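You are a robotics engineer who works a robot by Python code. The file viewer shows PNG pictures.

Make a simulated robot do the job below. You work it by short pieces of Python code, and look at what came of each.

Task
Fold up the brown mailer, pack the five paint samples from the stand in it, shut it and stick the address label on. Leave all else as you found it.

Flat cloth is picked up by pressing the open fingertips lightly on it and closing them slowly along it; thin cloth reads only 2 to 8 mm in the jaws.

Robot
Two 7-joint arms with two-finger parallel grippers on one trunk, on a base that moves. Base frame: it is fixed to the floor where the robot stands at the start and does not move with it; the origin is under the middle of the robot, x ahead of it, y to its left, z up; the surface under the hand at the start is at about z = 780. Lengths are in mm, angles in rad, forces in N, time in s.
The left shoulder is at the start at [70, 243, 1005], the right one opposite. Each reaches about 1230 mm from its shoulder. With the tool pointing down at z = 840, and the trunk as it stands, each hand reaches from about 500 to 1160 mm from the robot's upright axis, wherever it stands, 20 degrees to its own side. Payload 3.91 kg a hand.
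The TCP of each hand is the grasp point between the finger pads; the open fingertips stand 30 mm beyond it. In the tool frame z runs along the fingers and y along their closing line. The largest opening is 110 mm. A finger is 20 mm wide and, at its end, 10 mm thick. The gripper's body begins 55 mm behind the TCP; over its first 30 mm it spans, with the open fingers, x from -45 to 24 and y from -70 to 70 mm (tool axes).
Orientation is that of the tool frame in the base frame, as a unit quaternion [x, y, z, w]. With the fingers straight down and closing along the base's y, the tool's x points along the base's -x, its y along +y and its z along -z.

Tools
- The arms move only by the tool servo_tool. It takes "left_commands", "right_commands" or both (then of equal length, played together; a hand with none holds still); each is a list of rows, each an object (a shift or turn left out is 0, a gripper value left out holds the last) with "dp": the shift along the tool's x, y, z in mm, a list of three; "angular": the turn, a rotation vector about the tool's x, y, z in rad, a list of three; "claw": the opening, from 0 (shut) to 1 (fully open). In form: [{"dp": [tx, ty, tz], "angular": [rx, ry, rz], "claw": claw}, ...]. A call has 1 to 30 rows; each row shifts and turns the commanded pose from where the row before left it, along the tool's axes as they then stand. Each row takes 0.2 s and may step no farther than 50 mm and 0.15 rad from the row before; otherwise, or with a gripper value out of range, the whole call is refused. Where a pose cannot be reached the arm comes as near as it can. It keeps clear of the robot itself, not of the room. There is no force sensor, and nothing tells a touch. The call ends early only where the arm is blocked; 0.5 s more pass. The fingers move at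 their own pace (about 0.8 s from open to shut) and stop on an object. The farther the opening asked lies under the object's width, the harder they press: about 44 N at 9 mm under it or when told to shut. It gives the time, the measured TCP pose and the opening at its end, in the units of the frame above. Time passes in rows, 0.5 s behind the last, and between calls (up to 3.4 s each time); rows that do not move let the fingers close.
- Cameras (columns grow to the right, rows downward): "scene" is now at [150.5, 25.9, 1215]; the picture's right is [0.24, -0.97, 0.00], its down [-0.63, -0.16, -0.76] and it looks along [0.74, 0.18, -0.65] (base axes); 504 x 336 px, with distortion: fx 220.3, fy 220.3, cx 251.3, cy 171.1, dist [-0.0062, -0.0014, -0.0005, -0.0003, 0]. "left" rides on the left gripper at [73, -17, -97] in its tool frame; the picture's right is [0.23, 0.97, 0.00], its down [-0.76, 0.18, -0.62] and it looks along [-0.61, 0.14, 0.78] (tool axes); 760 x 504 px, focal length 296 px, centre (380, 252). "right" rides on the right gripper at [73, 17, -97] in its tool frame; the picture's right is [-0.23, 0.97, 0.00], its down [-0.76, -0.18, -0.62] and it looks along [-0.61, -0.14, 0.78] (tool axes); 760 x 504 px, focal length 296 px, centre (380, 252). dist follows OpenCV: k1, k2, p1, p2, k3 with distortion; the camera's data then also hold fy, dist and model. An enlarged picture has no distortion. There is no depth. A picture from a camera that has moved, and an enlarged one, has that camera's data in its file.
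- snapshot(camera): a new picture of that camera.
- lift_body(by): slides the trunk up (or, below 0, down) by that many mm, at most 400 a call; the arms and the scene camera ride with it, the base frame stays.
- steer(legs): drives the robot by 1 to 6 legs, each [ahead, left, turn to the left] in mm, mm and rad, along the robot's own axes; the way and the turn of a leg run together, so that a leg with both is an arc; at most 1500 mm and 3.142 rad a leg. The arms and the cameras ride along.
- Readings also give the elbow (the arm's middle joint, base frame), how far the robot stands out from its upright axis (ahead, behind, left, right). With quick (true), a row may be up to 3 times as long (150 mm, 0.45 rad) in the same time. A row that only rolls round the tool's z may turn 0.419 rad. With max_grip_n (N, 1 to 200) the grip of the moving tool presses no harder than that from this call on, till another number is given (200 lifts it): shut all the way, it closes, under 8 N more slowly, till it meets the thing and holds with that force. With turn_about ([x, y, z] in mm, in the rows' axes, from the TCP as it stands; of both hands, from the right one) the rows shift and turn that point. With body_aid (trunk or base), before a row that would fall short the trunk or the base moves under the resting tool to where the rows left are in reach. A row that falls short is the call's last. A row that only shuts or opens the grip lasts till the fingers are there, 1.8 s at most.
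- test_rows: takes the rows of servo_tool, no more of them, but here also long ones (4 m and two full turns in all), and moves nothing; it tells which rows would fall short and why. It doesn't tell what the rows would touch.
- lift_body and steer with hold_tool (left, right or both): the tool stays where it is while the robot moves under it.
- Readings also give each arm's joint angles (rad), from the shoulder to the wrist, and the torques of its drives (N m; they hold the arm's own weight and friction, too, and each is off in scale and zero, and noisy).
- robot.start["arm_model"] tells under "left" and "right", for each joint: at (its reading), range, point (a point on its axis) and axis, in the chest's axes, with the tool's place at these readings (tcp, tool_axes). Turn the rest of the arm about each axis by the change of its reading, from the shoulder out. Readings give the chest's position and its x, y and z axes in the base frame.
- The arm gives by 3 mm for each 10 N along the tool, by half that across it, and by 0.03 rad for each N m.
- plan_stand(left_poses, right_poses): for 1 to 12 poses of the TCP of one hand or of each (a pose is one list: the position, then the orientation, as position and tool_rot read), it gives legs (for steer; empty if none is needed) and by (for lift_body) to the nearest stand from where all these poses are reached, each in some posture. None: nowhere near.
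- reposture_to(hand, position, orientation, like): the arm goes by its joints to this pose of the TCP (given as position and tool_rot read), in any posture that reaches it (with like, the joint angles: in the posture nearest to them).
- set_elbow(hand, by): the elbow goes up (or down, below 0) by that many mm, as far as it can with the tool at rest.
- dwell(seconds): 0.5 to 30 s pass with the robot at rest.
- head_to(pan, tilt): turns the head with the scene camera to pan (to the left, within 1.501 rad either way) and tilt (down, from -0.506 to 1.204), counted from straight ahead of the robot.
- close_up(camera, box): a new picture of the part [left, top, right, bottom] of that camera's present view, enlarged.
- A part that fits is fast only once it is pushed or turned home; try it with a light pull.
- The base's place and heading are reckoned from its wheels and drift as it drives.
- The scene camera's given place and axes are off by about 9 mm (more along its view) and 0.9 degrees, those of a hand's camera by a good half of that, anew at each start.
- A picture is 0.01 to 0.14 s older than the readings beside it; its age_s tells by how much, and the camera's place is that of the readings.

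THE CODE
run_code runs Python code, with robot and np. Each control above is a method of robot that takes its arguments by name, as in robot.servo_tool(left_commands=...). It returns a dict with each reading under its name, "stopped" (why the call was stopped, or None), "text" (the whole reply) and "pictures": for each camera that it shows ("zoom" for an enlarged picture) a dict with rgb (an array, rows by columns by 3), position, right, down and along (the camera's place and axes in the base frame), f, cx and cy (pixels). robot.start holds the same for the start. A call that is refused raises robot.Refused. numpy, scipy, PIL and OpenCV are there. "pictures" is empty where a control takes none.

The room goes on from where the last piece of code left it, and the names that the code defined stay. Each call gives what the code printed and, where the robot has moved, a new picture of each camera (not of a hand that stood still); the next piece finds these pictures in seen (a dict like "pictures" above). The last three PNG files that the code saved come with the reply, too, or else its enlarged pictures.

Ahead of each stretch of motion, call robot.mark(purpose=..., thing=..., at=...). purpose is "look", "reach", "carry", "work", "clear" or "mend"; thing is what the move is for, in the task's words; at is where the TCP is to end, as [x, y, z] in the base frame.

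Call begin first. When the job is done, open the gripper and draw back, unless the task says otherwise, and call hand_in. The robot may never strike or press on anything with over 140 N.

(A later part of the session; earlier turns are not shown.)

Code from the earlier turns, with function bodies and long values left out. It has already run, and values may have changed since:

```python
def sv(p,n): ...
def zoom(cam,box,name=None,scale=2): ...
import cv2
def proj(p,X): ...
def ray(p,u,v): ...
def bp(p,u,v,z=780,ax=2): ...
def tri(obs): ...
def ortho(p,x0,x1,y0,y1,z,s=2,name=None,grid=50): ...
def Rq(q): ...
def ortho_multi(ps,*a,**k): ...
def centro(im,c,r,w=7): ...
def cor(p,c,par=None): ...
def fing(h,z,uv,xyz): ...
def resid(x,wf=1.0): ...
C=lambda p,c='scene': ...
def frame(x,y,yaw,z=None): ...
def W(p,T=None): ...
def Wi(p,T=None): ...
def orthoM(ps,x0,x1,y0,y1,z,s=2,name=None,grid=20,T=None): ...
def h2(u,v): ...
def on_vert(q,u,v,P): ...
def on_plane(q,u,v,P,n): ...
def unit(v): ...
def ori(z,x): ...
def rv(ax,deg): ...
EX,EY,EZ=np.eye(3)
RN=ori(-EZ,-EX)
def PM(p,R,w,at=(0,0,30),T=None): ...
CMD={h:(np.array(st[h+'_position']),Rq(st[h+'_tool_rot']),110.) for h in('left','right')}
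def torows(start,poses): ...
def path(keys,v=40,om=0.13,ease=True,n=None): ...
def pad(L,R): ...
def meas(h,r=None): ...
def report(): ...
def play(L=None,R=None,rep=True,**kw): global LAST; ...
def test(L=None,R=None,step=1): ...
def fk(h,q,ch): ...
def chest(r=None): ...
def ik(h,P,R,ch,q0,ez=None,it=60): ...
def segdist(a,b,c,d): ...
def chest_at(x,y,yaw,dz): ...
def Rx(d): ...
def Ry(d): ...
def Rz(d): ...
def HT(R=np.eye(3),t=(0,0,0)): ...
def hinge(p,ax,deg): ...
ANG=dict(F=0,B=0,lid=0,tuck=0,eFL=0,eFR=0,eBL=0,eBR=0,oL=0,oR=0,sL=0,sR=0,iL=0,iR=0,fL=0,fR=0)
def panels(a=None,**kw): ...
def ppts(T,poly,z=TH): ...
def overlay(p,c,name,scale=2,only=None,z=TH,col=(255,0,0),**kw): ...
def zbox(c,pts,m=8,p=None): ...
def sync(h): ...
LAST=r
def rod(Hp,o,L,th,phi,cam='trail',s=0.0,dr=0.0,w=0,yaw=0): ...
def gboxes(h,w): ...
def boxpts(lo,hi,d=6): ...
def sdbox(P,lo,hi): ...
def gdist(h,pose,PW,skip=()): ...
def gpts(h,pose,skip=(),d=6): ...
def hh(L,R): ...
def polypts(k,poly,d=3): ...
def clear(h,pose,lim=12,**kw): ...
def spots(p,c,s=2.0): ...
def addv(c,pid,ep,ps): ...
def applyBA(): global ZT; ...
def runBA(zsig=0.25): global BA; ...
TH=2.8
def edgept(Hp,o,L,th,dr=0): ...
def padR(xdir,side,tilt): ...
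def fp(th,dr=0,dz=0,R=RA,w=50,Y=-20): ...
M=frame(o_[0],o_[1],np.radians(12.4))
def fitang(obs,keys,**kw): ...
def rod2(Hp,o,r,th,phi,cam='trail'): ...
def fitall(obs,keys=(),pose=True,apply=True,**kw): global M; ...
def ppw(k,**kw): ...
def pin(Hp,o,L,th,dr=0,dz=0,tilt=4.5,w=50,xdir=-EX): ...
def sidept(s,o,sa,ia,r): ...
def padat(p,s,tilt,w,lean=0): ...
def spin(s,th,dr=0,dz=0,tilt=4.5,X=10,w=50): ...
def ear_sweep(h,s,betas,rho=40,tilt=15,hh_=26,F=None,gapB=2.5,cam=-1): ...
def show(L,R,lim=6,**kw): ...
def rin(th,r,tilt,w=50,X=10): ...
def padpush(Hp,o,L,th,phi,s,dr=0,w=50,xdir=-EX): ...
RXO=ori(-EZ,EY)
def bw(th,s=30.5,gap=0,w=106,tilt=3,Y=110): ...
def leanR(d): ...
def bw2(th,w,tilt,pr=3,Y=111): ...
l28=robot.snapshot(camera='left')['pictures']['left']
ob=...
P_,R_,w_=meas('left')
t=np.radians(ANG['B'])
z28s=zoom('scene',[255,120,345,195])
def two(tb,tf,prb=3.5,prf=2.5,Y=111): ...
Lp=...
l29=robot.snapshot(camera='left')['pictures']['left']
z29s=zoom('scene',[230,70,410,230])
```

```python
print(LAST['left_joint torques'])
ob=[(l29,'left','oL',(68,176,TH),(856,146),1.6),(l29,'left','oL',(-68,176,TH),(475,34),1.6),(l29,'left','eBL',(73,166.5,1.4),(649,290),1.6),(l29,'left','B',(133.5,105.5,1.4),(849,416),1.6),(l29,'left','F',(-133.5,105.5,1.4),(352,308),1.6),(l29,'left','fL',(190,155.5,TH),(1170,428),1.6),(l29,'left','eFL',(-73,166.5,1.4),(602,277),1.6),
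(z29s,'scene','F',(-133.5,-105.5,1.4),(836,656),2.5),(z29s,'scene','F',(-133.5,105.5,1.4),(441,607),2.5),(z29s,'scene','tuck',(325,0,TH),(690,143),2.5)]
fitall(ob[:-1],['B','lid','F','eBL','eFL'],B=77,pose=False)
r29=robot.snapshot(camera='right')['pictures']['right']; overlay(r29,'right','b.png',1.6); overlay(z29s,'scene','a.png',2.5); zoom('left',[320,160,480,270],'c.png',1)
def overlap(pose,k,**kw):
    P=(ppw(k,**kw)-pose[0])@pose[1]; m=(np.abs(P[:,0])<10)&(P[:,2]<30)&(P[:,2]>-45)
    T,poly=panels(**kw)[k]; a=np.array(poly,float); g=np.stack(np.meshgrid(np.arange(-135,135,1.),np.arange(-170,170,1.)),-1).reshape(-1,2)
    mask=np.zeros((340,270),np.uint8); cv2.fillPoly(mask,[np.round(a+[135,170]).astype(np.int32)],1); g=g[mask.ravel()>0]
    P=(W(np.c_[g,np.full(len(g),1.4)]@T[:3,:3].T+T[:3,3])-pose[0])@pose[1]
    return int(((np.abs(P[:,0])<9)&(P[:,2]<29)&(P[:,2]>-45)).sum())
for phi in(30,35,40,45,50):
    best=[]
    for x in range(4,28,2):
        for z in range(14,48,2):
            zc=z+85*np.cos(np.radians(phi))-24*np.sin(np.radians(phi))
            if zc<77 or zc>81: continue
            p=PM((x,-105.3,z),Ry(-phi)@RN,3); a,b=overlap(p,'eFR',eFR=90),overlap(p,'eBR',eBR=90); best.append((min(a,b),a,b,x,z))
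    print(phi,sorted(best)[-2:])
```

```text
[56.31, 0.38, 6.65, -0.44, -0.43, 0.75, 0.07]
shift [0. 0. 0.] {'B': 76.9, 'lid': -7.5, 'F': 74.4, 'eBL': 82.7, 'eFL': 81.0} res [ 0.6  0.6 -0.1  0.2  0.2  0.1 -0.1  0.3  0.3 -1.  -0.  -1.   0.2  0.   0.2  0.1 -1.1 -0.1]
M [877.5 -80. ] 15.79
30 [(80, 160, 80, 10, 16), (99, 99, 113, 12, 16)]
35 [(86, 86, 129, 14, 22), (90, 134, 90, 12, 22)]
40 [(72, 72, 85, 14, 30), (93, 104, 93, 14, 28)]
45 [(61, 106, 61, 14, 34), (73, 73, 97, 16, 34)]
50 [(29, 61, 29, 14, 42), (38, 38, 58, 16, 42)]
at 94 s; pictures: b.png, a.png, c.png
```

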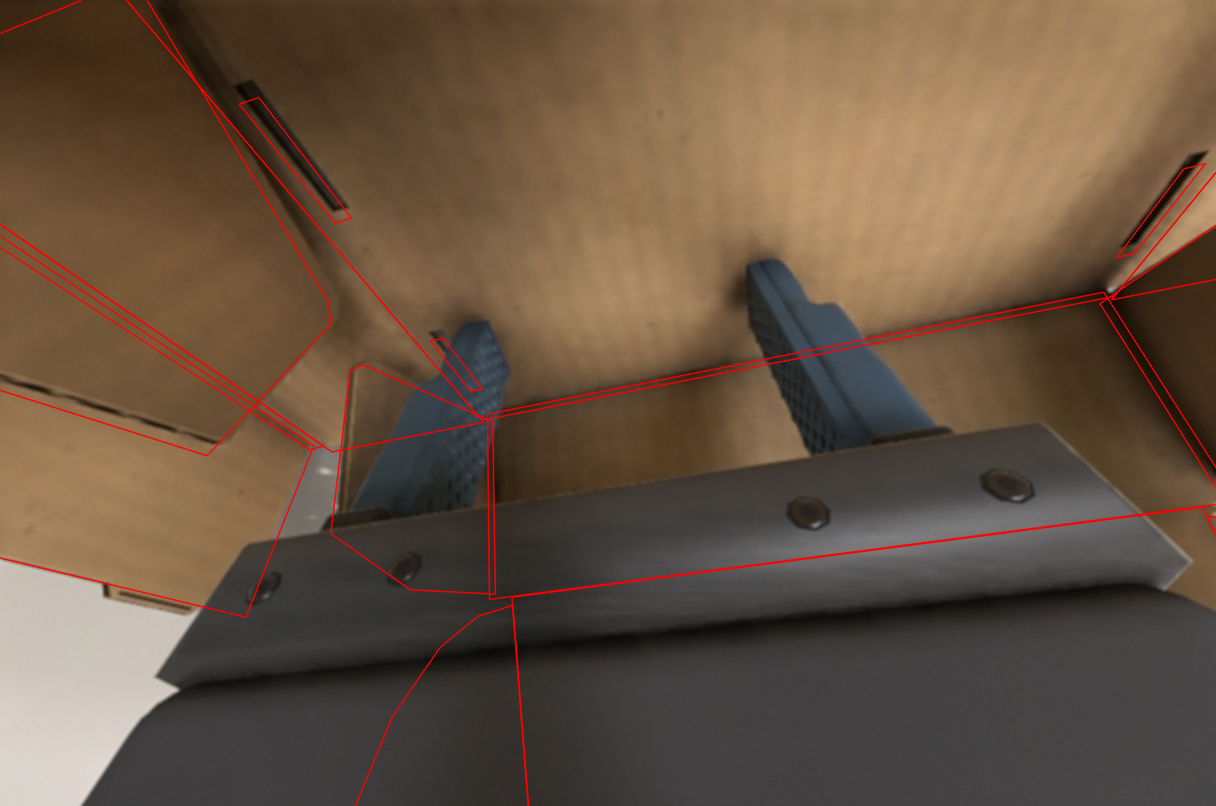

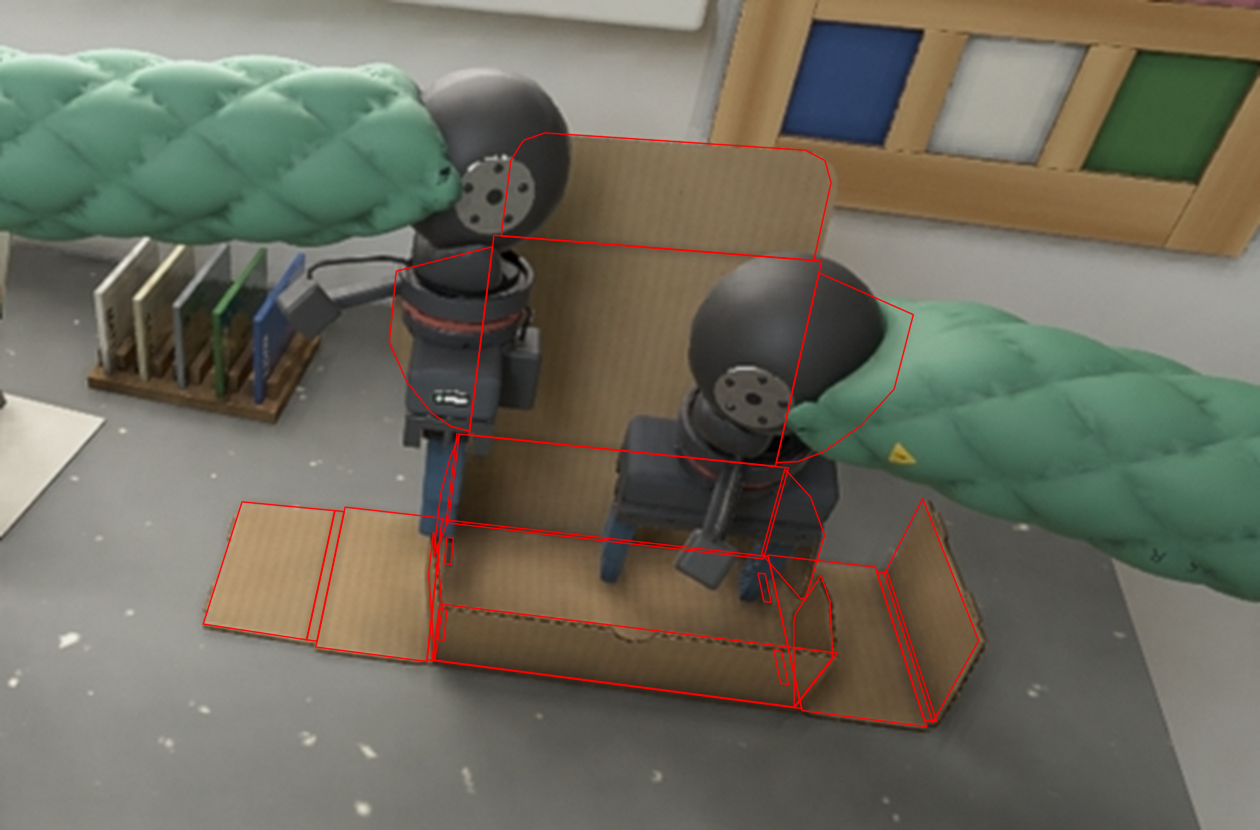

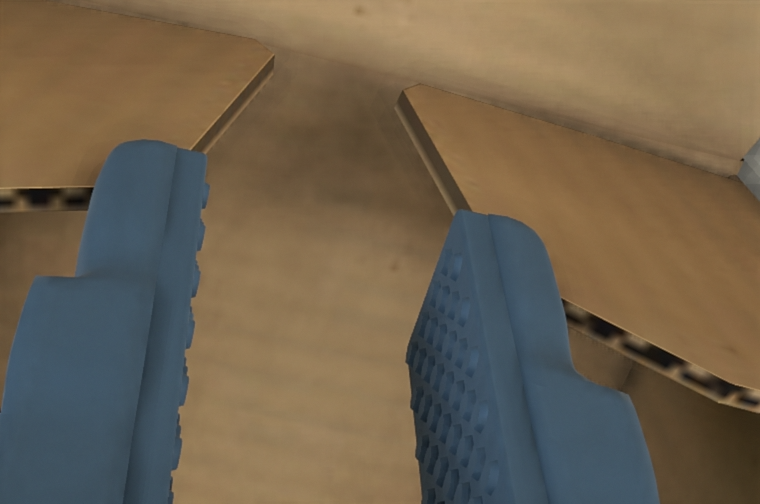

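```python
gR=PM((33,-105.6,22),Ry(-12)@RN,40)
k1=PM((30,-50,60),Ry(-15)@RN,66); k2=PM((30,-72,88),Ry(-14)@RN,52); k3=PM((22,-106,82),Ry(-12)@RN,42)
Rp=path([CMD['right'],k1,k2,k3,gR],v=32)
show(None,Rp,lim=8); test(None,Rp);
```

```text
r [ 30. -48.  16.] w73 {}   hh (57.9, 'wr')
r [ 30. -49.  44.] w69 {}   hh (59.5, 'wr')
r [ 30. -53.  69.] w62 {}   hh (63.6, 'wr')
r [ 30. -73.  88.] w52 {}   hh (79.1, 'wr')
r [  22. -104.   84.] w44 {}   hh (110.0, 'wr')
r [  25. -107.   70.] w41 {}   hh (114.9, 'wr')
r [  30. -106.   40.] w40 {'eBR': (6.0, 'f-')}   hh (117.5, 'fl')
r [  33. -106.   22.] w40 {'eBR': (4.9, 'g-')}   hh (116.6, 'wr')
n 8 step 1 every row is in reach
at 94 s; pictures: scene
```

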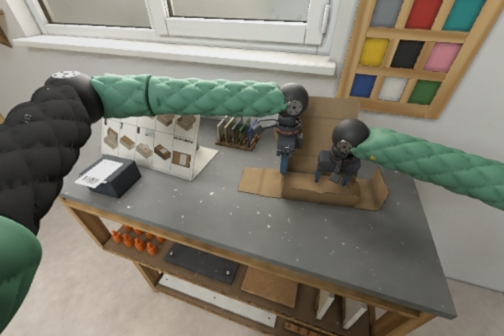

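```python
robot.mark(purpose='mend',thing='right back ear of the brown mailer',at=gR[0].round().tolist())
r=play(None,Rp)
off=meas('right')[0]-CMD['right'][0]; OFFR=off.copy()
g2=(gR[0]-off+M[:3,1]*0.3,gR[1],0.)
r=play(None,[(g2[0],g2[1],20.),g2,g2])
r30=robot.snapshot(camera='right')['pictures']['right']; overlay(r30,'right','b.png',1.6,eBR=90)
```

```text
left tipM [ -1.8 111.4  65.6] err(M) [-0.8  0.6  6.5] rot [-0.4 -0.2  0.3] w 26.3 elbow [ 576.  452. 1100.] q [ 1.57  0.62 -1.63  1.9   1.58 -1.52 -0.21]
right tipM [  34.1 -105.1   21.8] err(M) [ 1.   0.5 -0.2] rot [ 0.2 -0.2 -0.3] w 40.8 elbow [ 736. -664. 1002.] q [ 1.32  0.77 -1.4   1.94 -1.94  1.52 -2.07]
left tipM [ -1.9 111.3  65.6] err(M) [-0.8  0.5  6.5] rot [-0.4 -0.2  0.2] w 26.3 elbow [ 574.  453. 1101.] q [ 1.57  0.62 -1.63  1.9   1.58 -1.52 -0.21]
right tipM [  33.8 -104.7   23.4] err(M) [1.6 1.  1.1] rot [ 0.1 -0.2 -0.3] w 1.7 elbow [ 739. -667. 1006.] q [ 1.32  0.78 -1.4   1.94 -1.94  1.52 -2.06]
at 97 s; pictures: scene, right, b.png
```

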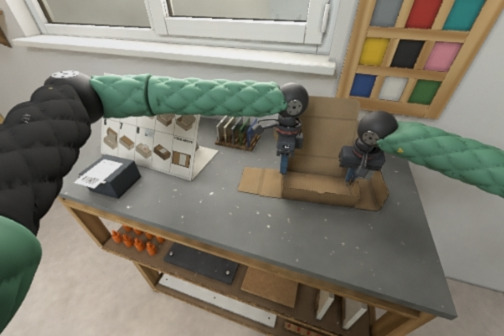

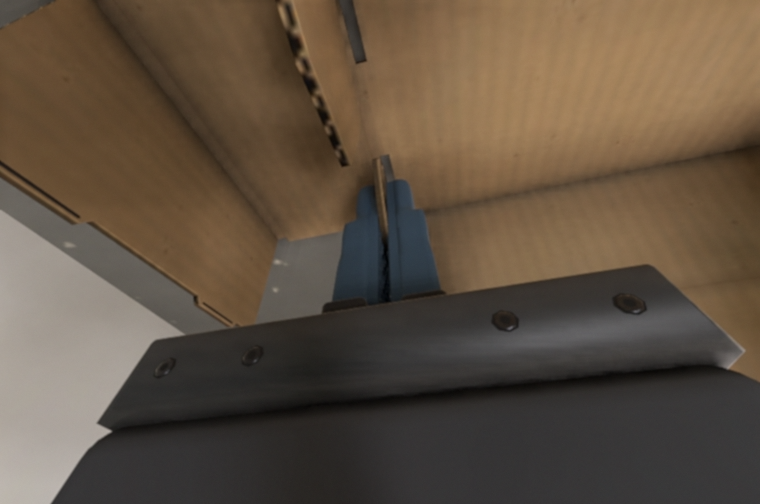

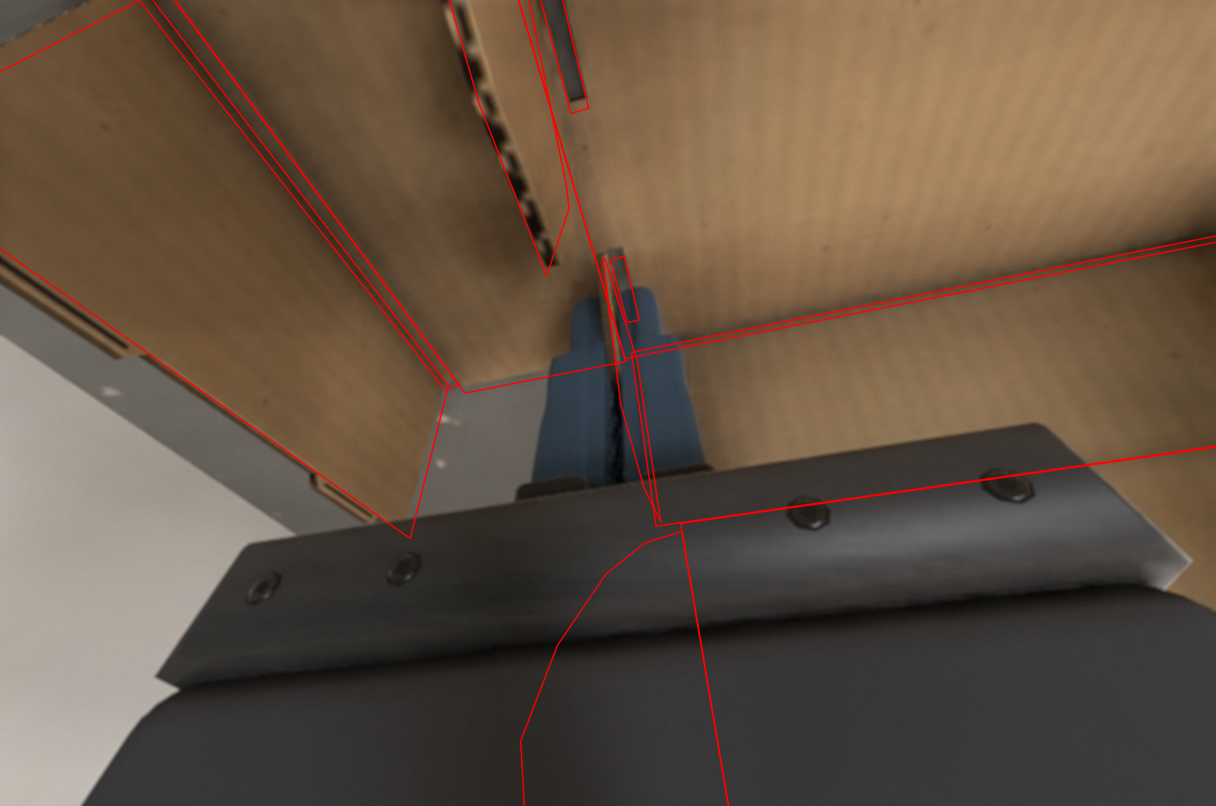

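```python
def about(pose,p,ax,deg,d=(0,0,0)):
    Rr=rv(M[:3,:3]@np.array(ax,float),deg); c=W(p); return (c+Rr@(pose[0]-c)+M[:3,:3]@np.array(d,float),Rr@pose[1],pose[2])
g0=CMD['right']
Rp=[about(g0,(65,0,1.4),-EY,a,(0,0,-1.5*a/12)) for a in(2,5,8,10.5,12)]
def two2(zb,xb,zf,xf,Y=110.5):
    a=np.array([xb,Y,zb]); b=np.array([xf,Y,zf]); d=a-b
    return PM((a+b)/2,Ry(-np.degrees(np.arctan2(d[2],d[0])))@RXO,np.linalg.norm(d))
L0=CMD['left']
Lp=[L0,(L0[0]+EZ*8,L0[1],L0[2]),two2(78,14,79,-22),two2(77,25,79,-38),two2(72,32,77,-49),two2(70,32,75.5,-49)]
show(Lp,Rp,lim=5,B=88,eBR=90)
r=play(Lp,Rp)
l31=robot.snapshot(camera='left')['pictures']['left']; overlay(l31,'left','b.png',1.6,B=88,eBR=90)
z31s=zoom('scene',[230,70,410,230]); overlay(z31s,'scene','a.png',2.5,B=88,eBR=90); print(r['right_joint torques'])
```

```text
l [ -1. 111.  59.] w27 {'eFL': (-3.8, 'f-'), 'eBL': (-1.9, 'f+')}  r [  31. -106.   21.] w0 {'eBR': (-1.7, 'f+')}   hh (116.8, 'wr')
l [ -1. 111.  67.] w27 {'eFL': (0.9, 'f-'), 'eBL': (4.4, 'f+')}  r [  30. -106.   19.] w0 {'eBR': (-1.7, 'f+')}   hh (116.8, 'wr')
l [ -4. 110.  78.] w36 {}  r [  29. -106.   16.] w0 {'eBR': (-1.7, 'f+')}   hh (116.3, 'wr')
l [ -7. 110.  78.] w63 {}  r [  29. -106.   15.] w0 {'eBR': (-1.7, 'f+')}   hh (116.3, 'wr')
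l [ -9. 110.  74.] w81 {'eFL': (4.7, 'f-')}  r [  28. -106.   13.] w0 {'eBR': (-1.7, 'f+')}   hh (116.3, 'wr')
l [ -9. 110.  73.] w81 {'eFL': (3.2, 'f-'), 'eBL': (3.0, 'f+')}  r [  28. -106.   13.] w0 {'eBR': (-1.7, 'f+')}   hh (116.3, 'wr')
left tipM [ -8.3 110.9  73.2] err(M) [0.1 0.4 0.4] rot [-0.1 -0.2 -0. ] w 81.5 elbow [ 574.  449. 1103.] q [ 1.58  0.62 -1.63  1.91  1.62 -1.53 -0.22]
right tipM [  31.  -104.4   15.1] err(M) [2.3 1.3 1.6] rot [ 0.3 -0.5 -0.2] w 1.7 elbow [ 723. -687.  995.] q [ 1.28  0.82 -1.42  2.05 -2.17  1.42 -1.98]
[25.64, 10.4, 13.39, 9.1, -0.51, 0.12, -0.81]
at 98 s; pictures: scene, right, left, b.png, a.png
```

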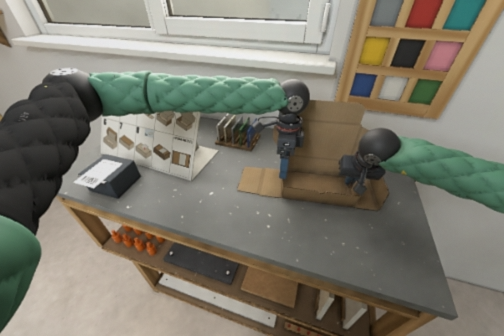

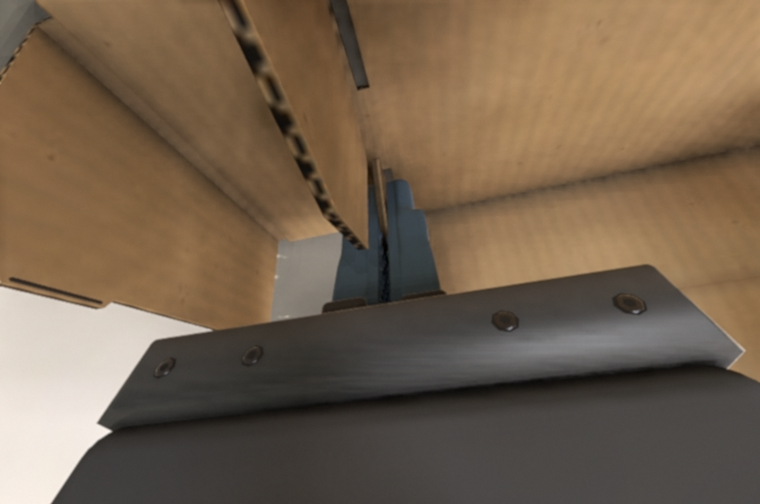

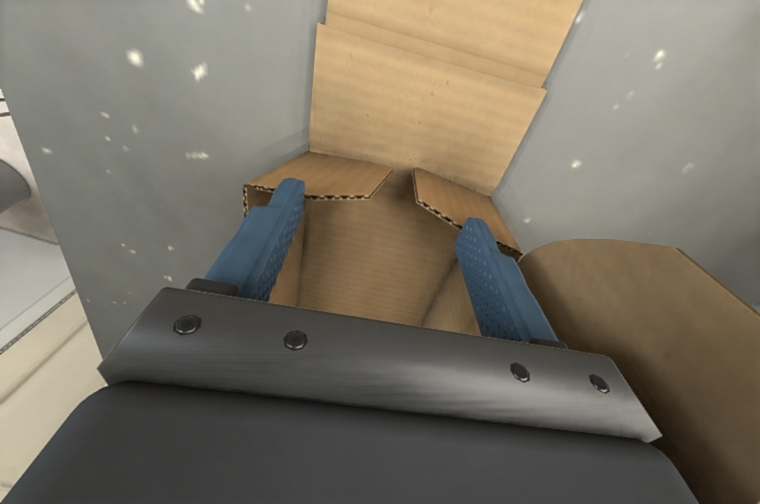

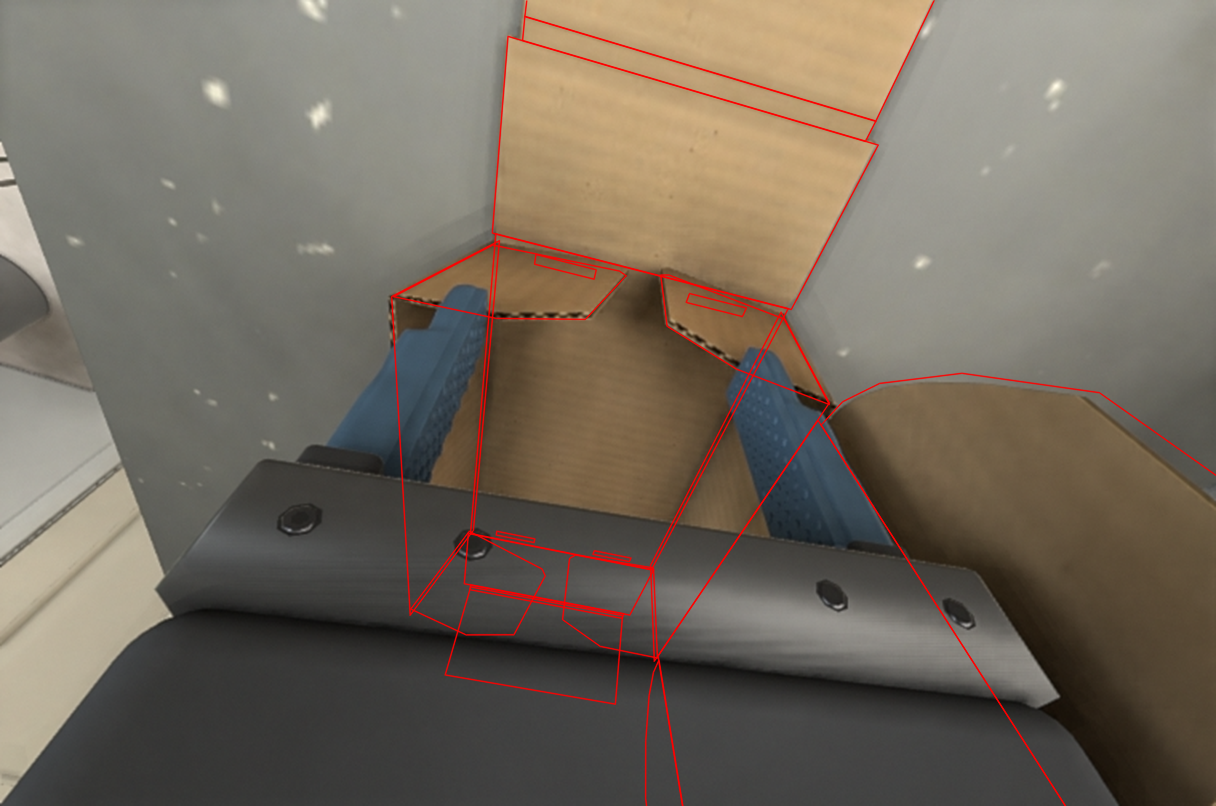

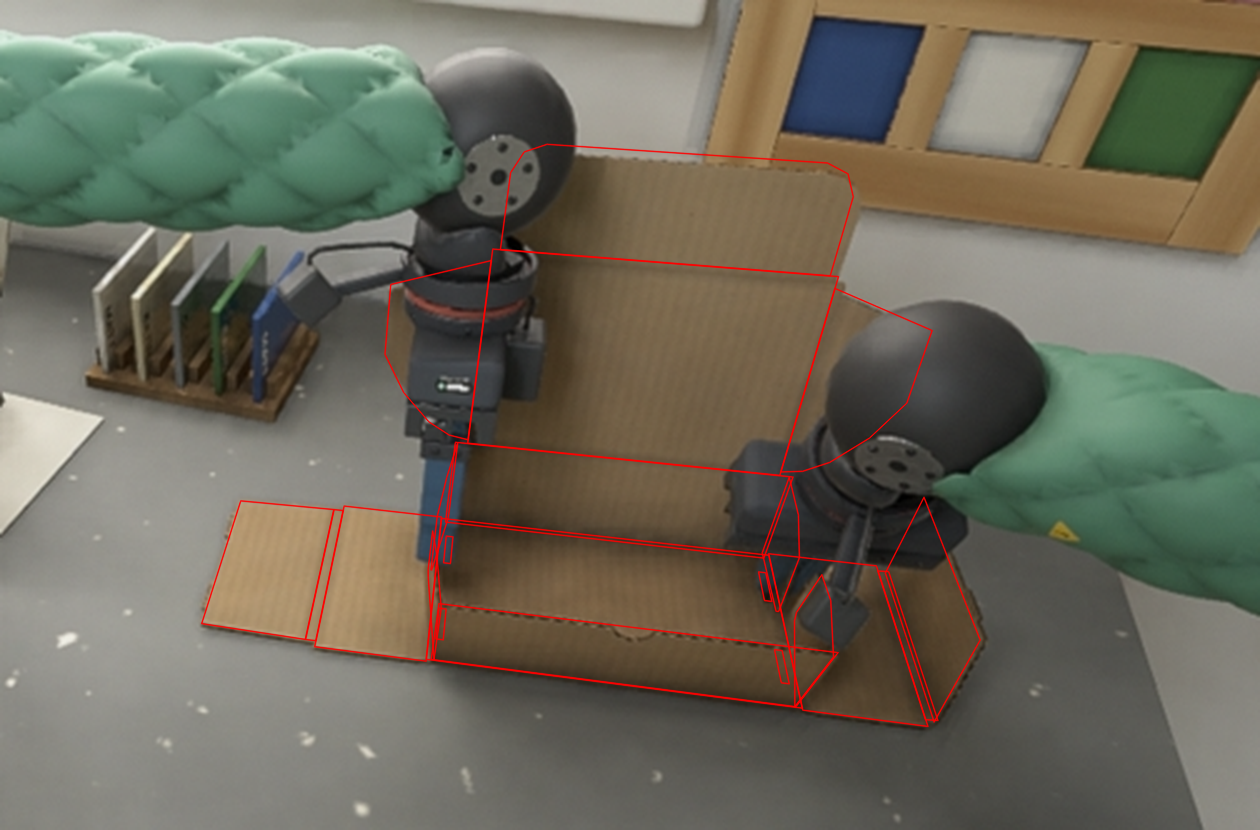

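```python
import inspect
ps={c:robot.snapshot(camera=c)['pictures'][c] for c in ['scene','left','right']}
from PIL import Image
for c in ps: Image.fromarray(ps[c]['rgb']).resize((ps[c]['rgb'].shape[1]*2,ps[c]['rgb'].shape[0]*2),Image.LANCZOS).save(f'{c}.png')
report()
```

```text
left tipM [ -8.3 110.9  73.2] err(M) [0.1 0.4 0.4] rot [-0.1 -0.2 -0. ] w 81.5 elbow [ 574.  449. 1103.] q [ 1.58  0.62 -1.63  1.91  1.62 -1.53 -0.22]
right tipM [  31.  -104.4   15.1] err(M) [2.3 1.3 1.6] rot [ 0.3 -0.5 -0.2] w 1.7 elbow [ 723. -687.  995.] q [ 1.28  0.82 -1.42  2.05 -2.17  1.42 -1.98]
at 98 s; pictures: scene.png, left.png, right.png
```

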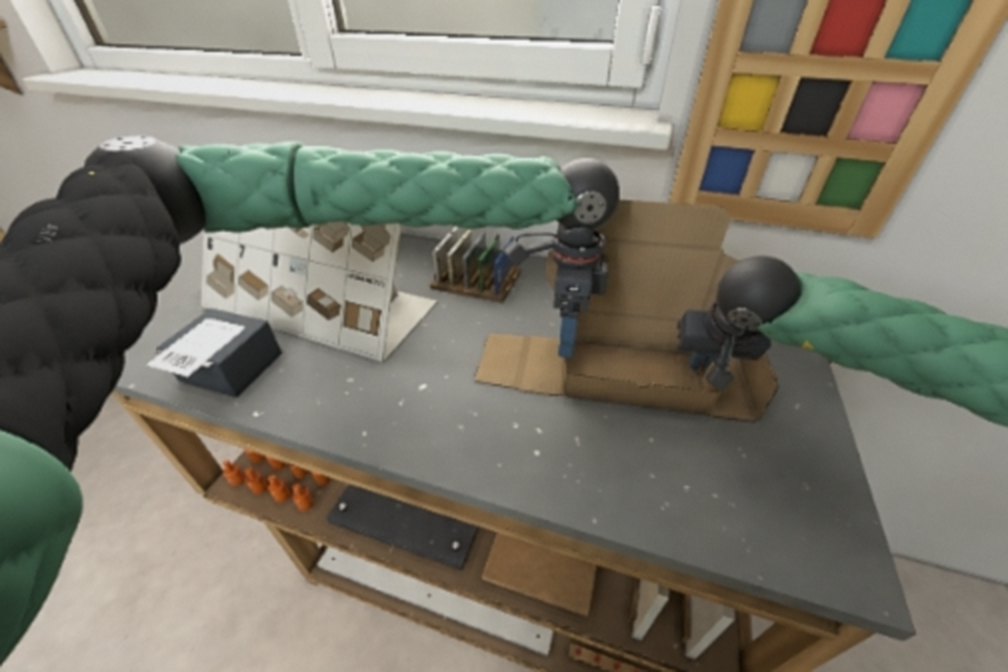

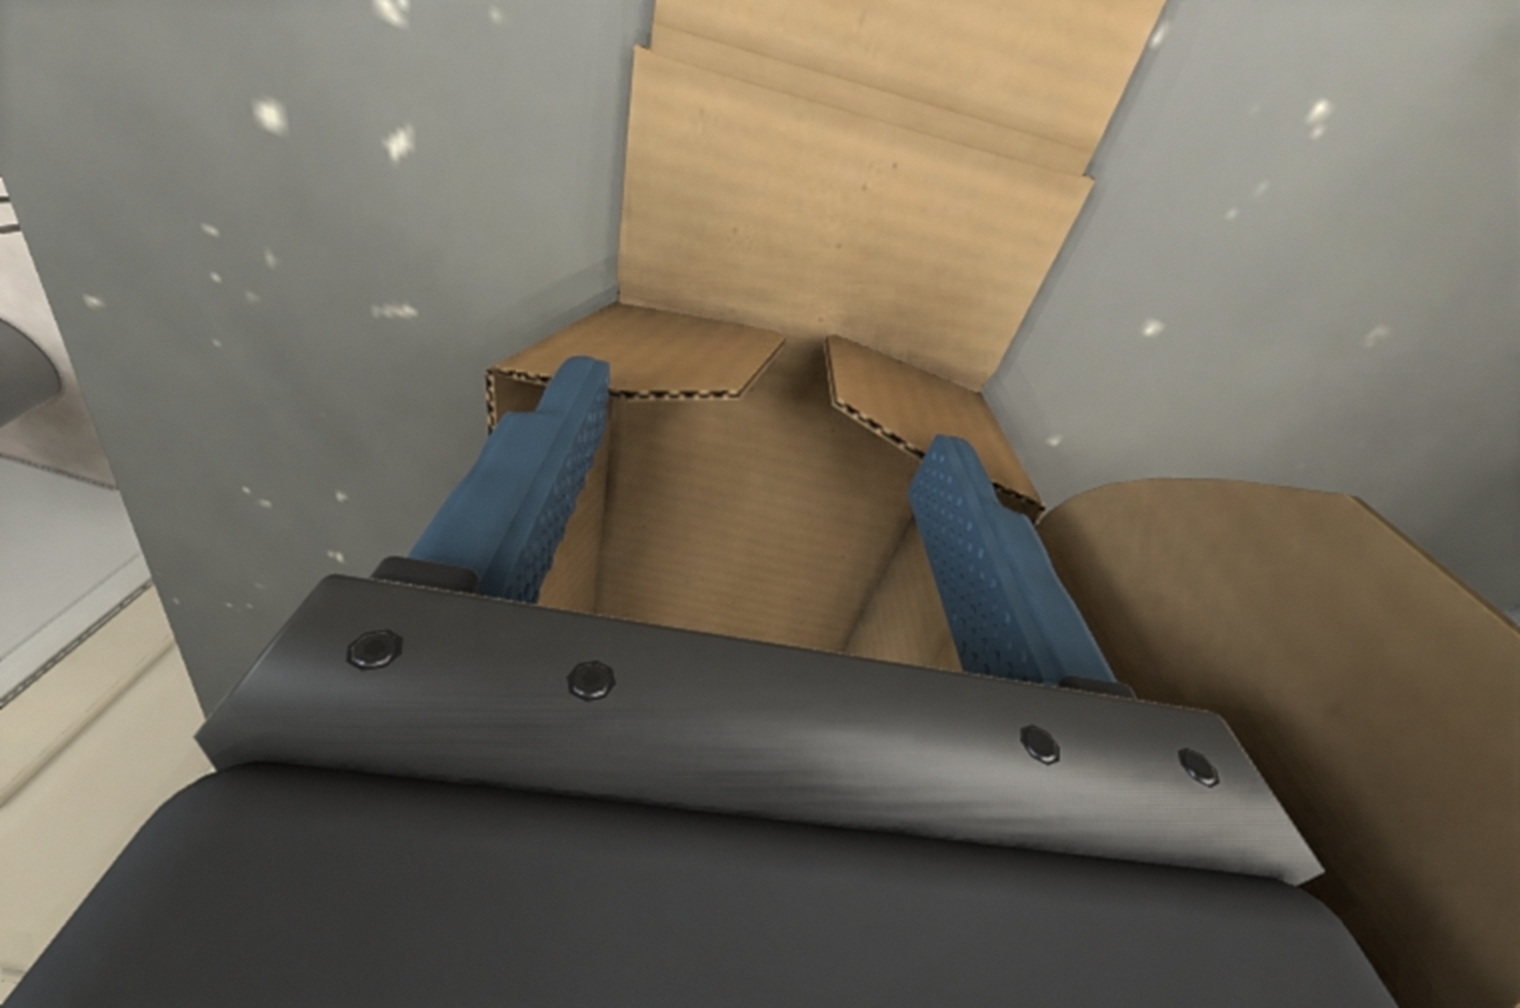

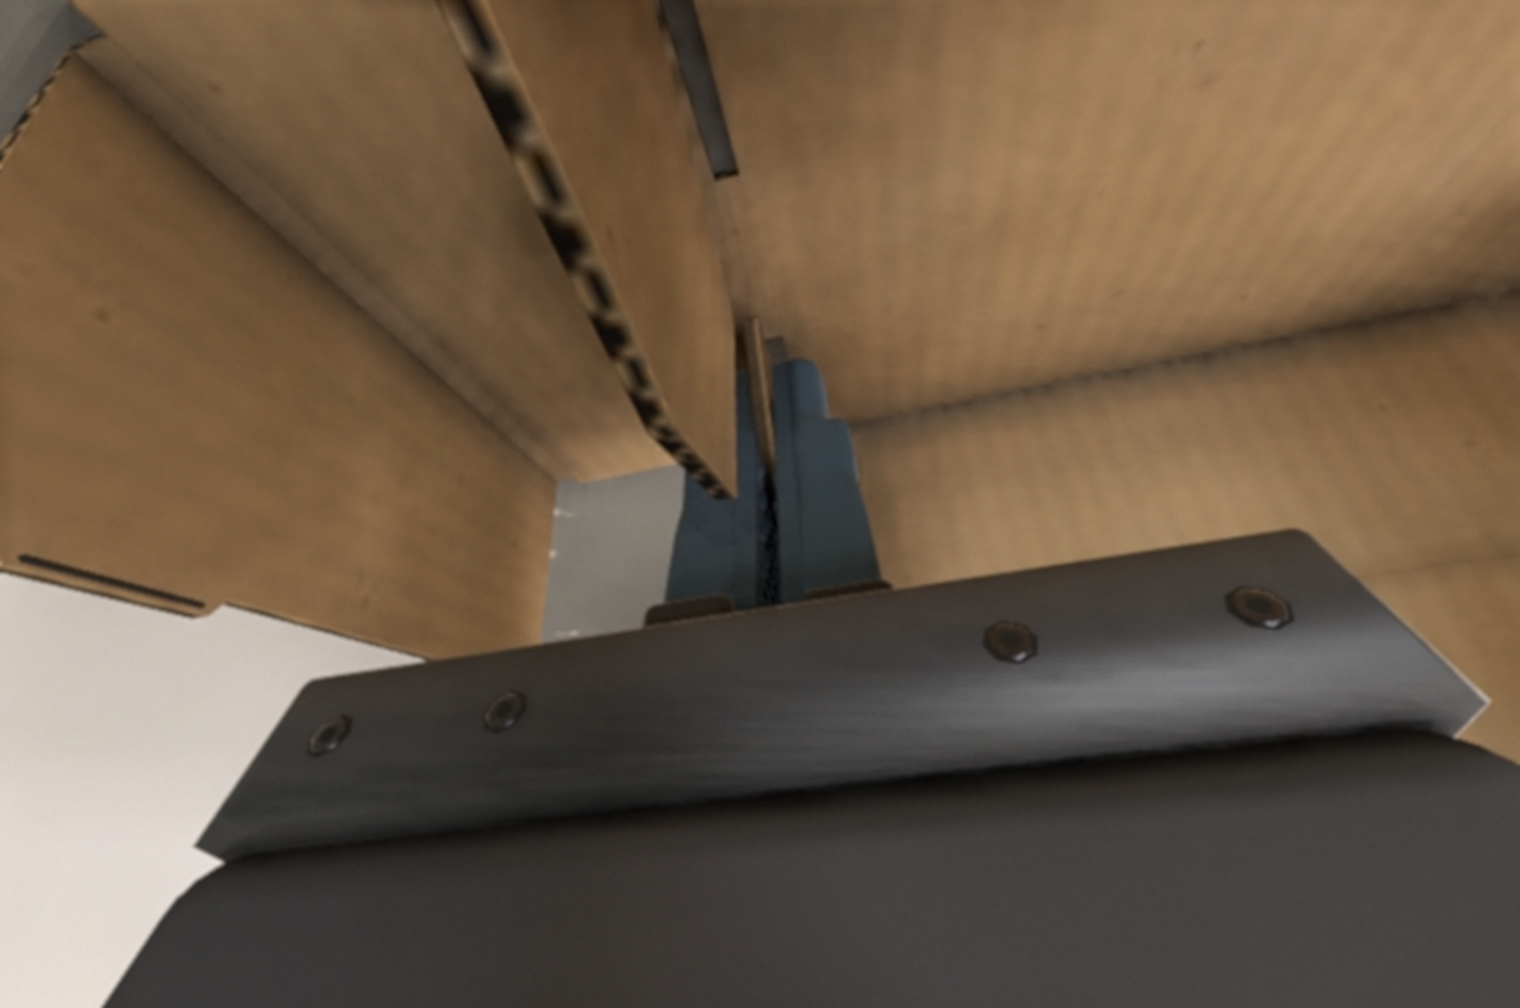

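```python
ANG['B']=88; ANG['eBR']=90
overlay(ps['left'],'left','o1.png')
overlay(ps['right'],'right','o2.png')
for k in ['eFL','eBL','eFR','eBR']:
    T,poly=panels()[k]; print(k,(ppts(T,poly,TH/2)).round(1).tolist())
z=zoom('scene',[220,80,400,220],'z.png',scale=1); print(z['rgb'].shape)
```

```text
eFL [[-67.3, 105.5, 4.3], [-12.6, 114.5, 19.5], [-9.7, 115.1, 24.0], [-21.5, 115.1, 66.3], [-48.8, 111.2, 72.2], [-84.1, 105.5, 64.5]]
eBL [[66.6, 105.5, 4.4], [9.6, 112.8, 6.4], [5.8, 113.3, 10.0], [7.3, 113.3, 54.0], [32.5, 110.2, 66.1], [68.8, 105.5, 66.9]]
eFR [[-67.3, -105.5, 4.3], [-12.0, -109.5, 19.7], [-9.1, -109.8, 24.1], [-21.0, -109.8, 66.5], [-48.5, -108.0, 72.3], [-84.1, -105.5, 64.5]]
eBR [[66.6, -105.5, 4.4], [9.1, -105.5, 6.4], [5.3, -105.5, 10.0], [6.8, -105.5, 54.0], [32.2, -105.5, 66.1], [68.8, -105.5, 66.9]]
(332, 504, 3)
at 98 s; pictures: o1.png, o2.png, z.png
```

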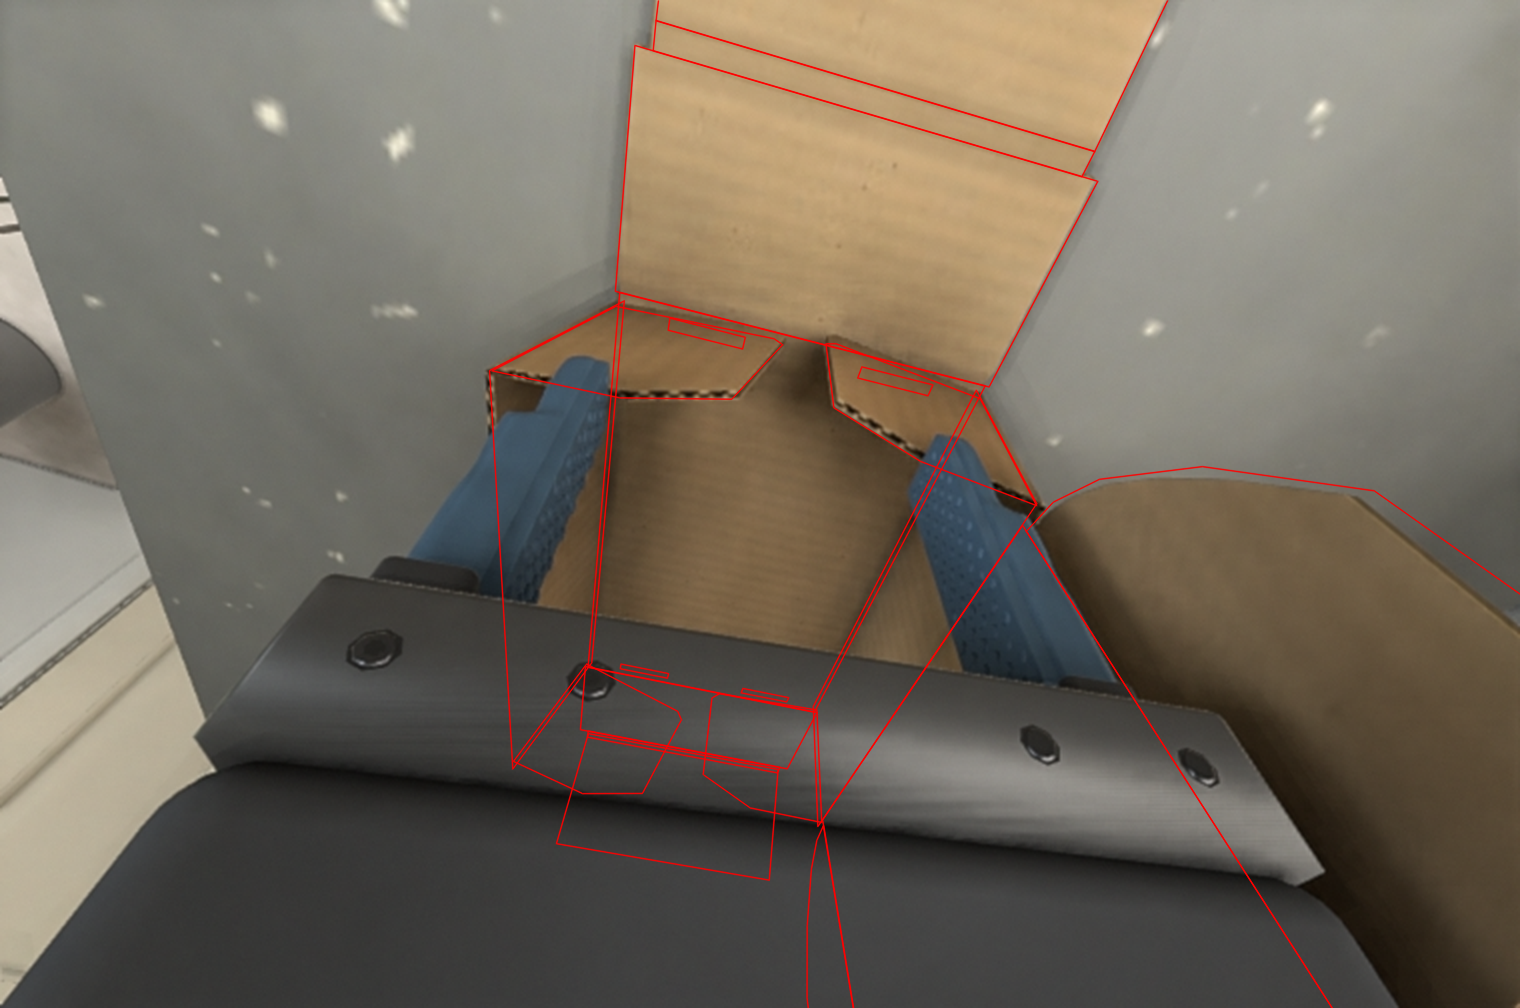

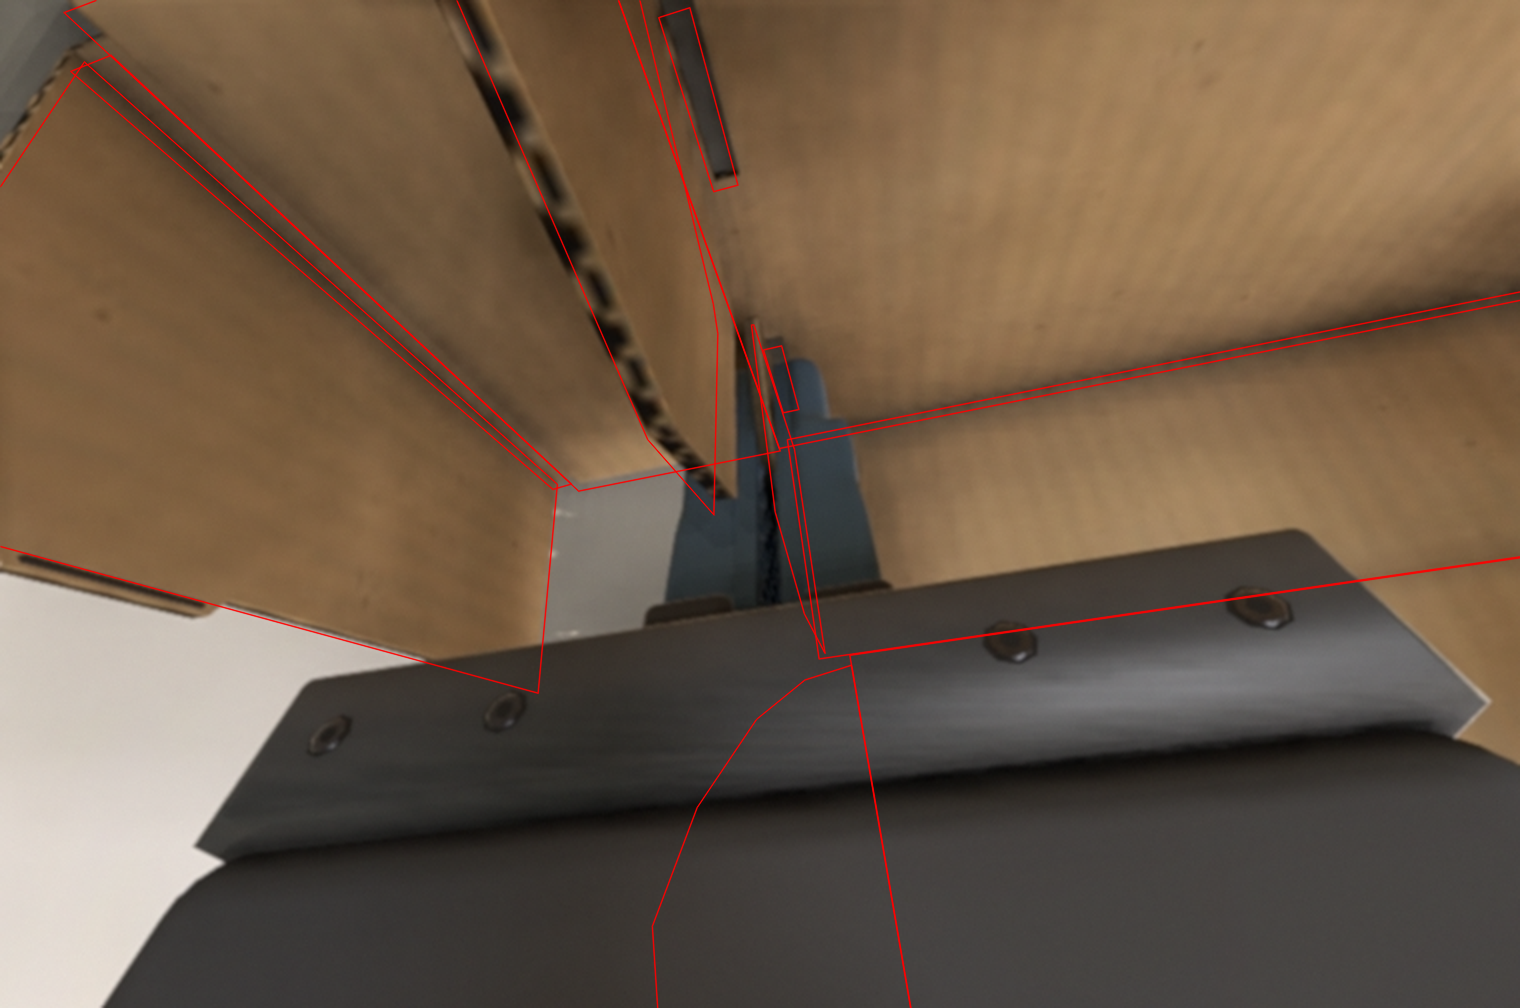

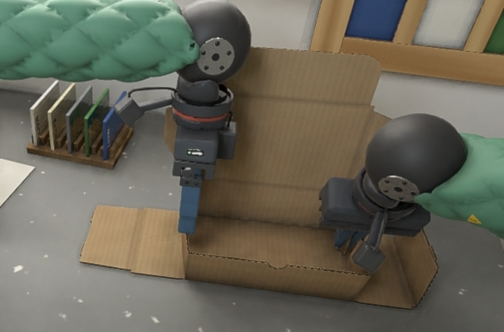

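```python
ks=[CMD['left'],two2(67,33,72,-50),two2(64.5,33,67.5,-45),two2(62,33.5,63.5,-39),two2(60,33.5,60.5,-35.5)]
L=path(ks,v=4,om=0.03)
print(len(L)); 
robot.mark(purpose='work',thing='mailer front and back walls',at=L[-1][0].tolist())
play(L=L)
```

```text
5
left tipM [ -1.2 111.   67.5] err(M) [-0.   0.3  7.3] rot [0.3 0.3 0.1] w 72.1 elbow [ 574.  451. 1102.] q [ 1.58  0.62 -1.64  1.91  1.56 -1.52 -0.21]
right tipM [  30.8 -104.3   15. ] err(M) [2.3 1.4 1.6] rot [ 0.2 -0.3 -0.1] w 1.7 elbow [ 723. -686.  993.] q [ 1.28  0.82 -1.42  2.05 -2.17  1.42 -1.98]
at 100 s; pictures: scene, left
```

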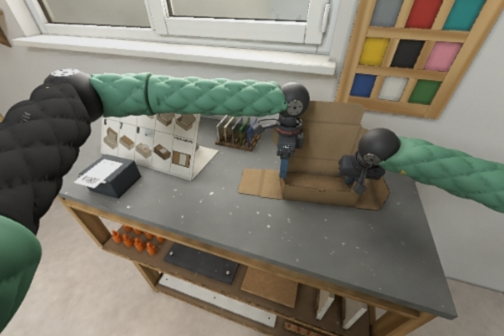

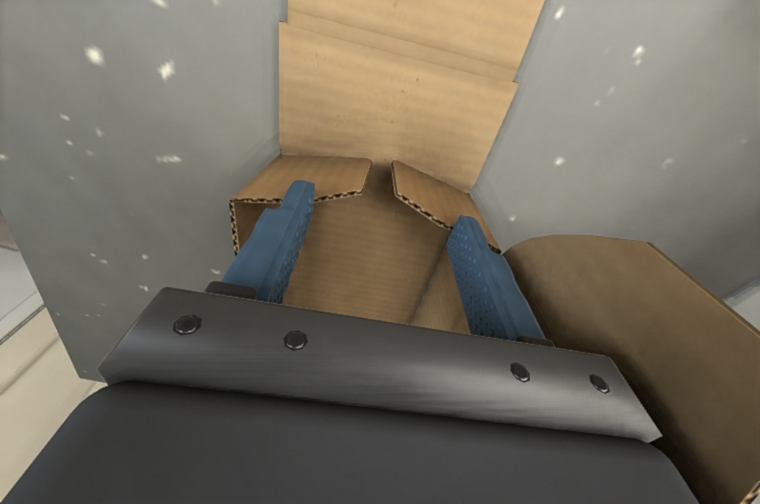

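```python
ps={c:robot.snapshot(camera=c)['pictures'][c] for c in ['scene','left','right']}
overlay(ps['left'],'left','o1.png',F=85)
overlay(ps['right'],'right','o2.png',F=85)
z=zoom('left',[210,120,530,300],'z.png',scale=2); print(z['rgb'].shape)
```

```text
(504, 760, 3)
at 100 s; pictures: o1.png, o2.png, z.png
```

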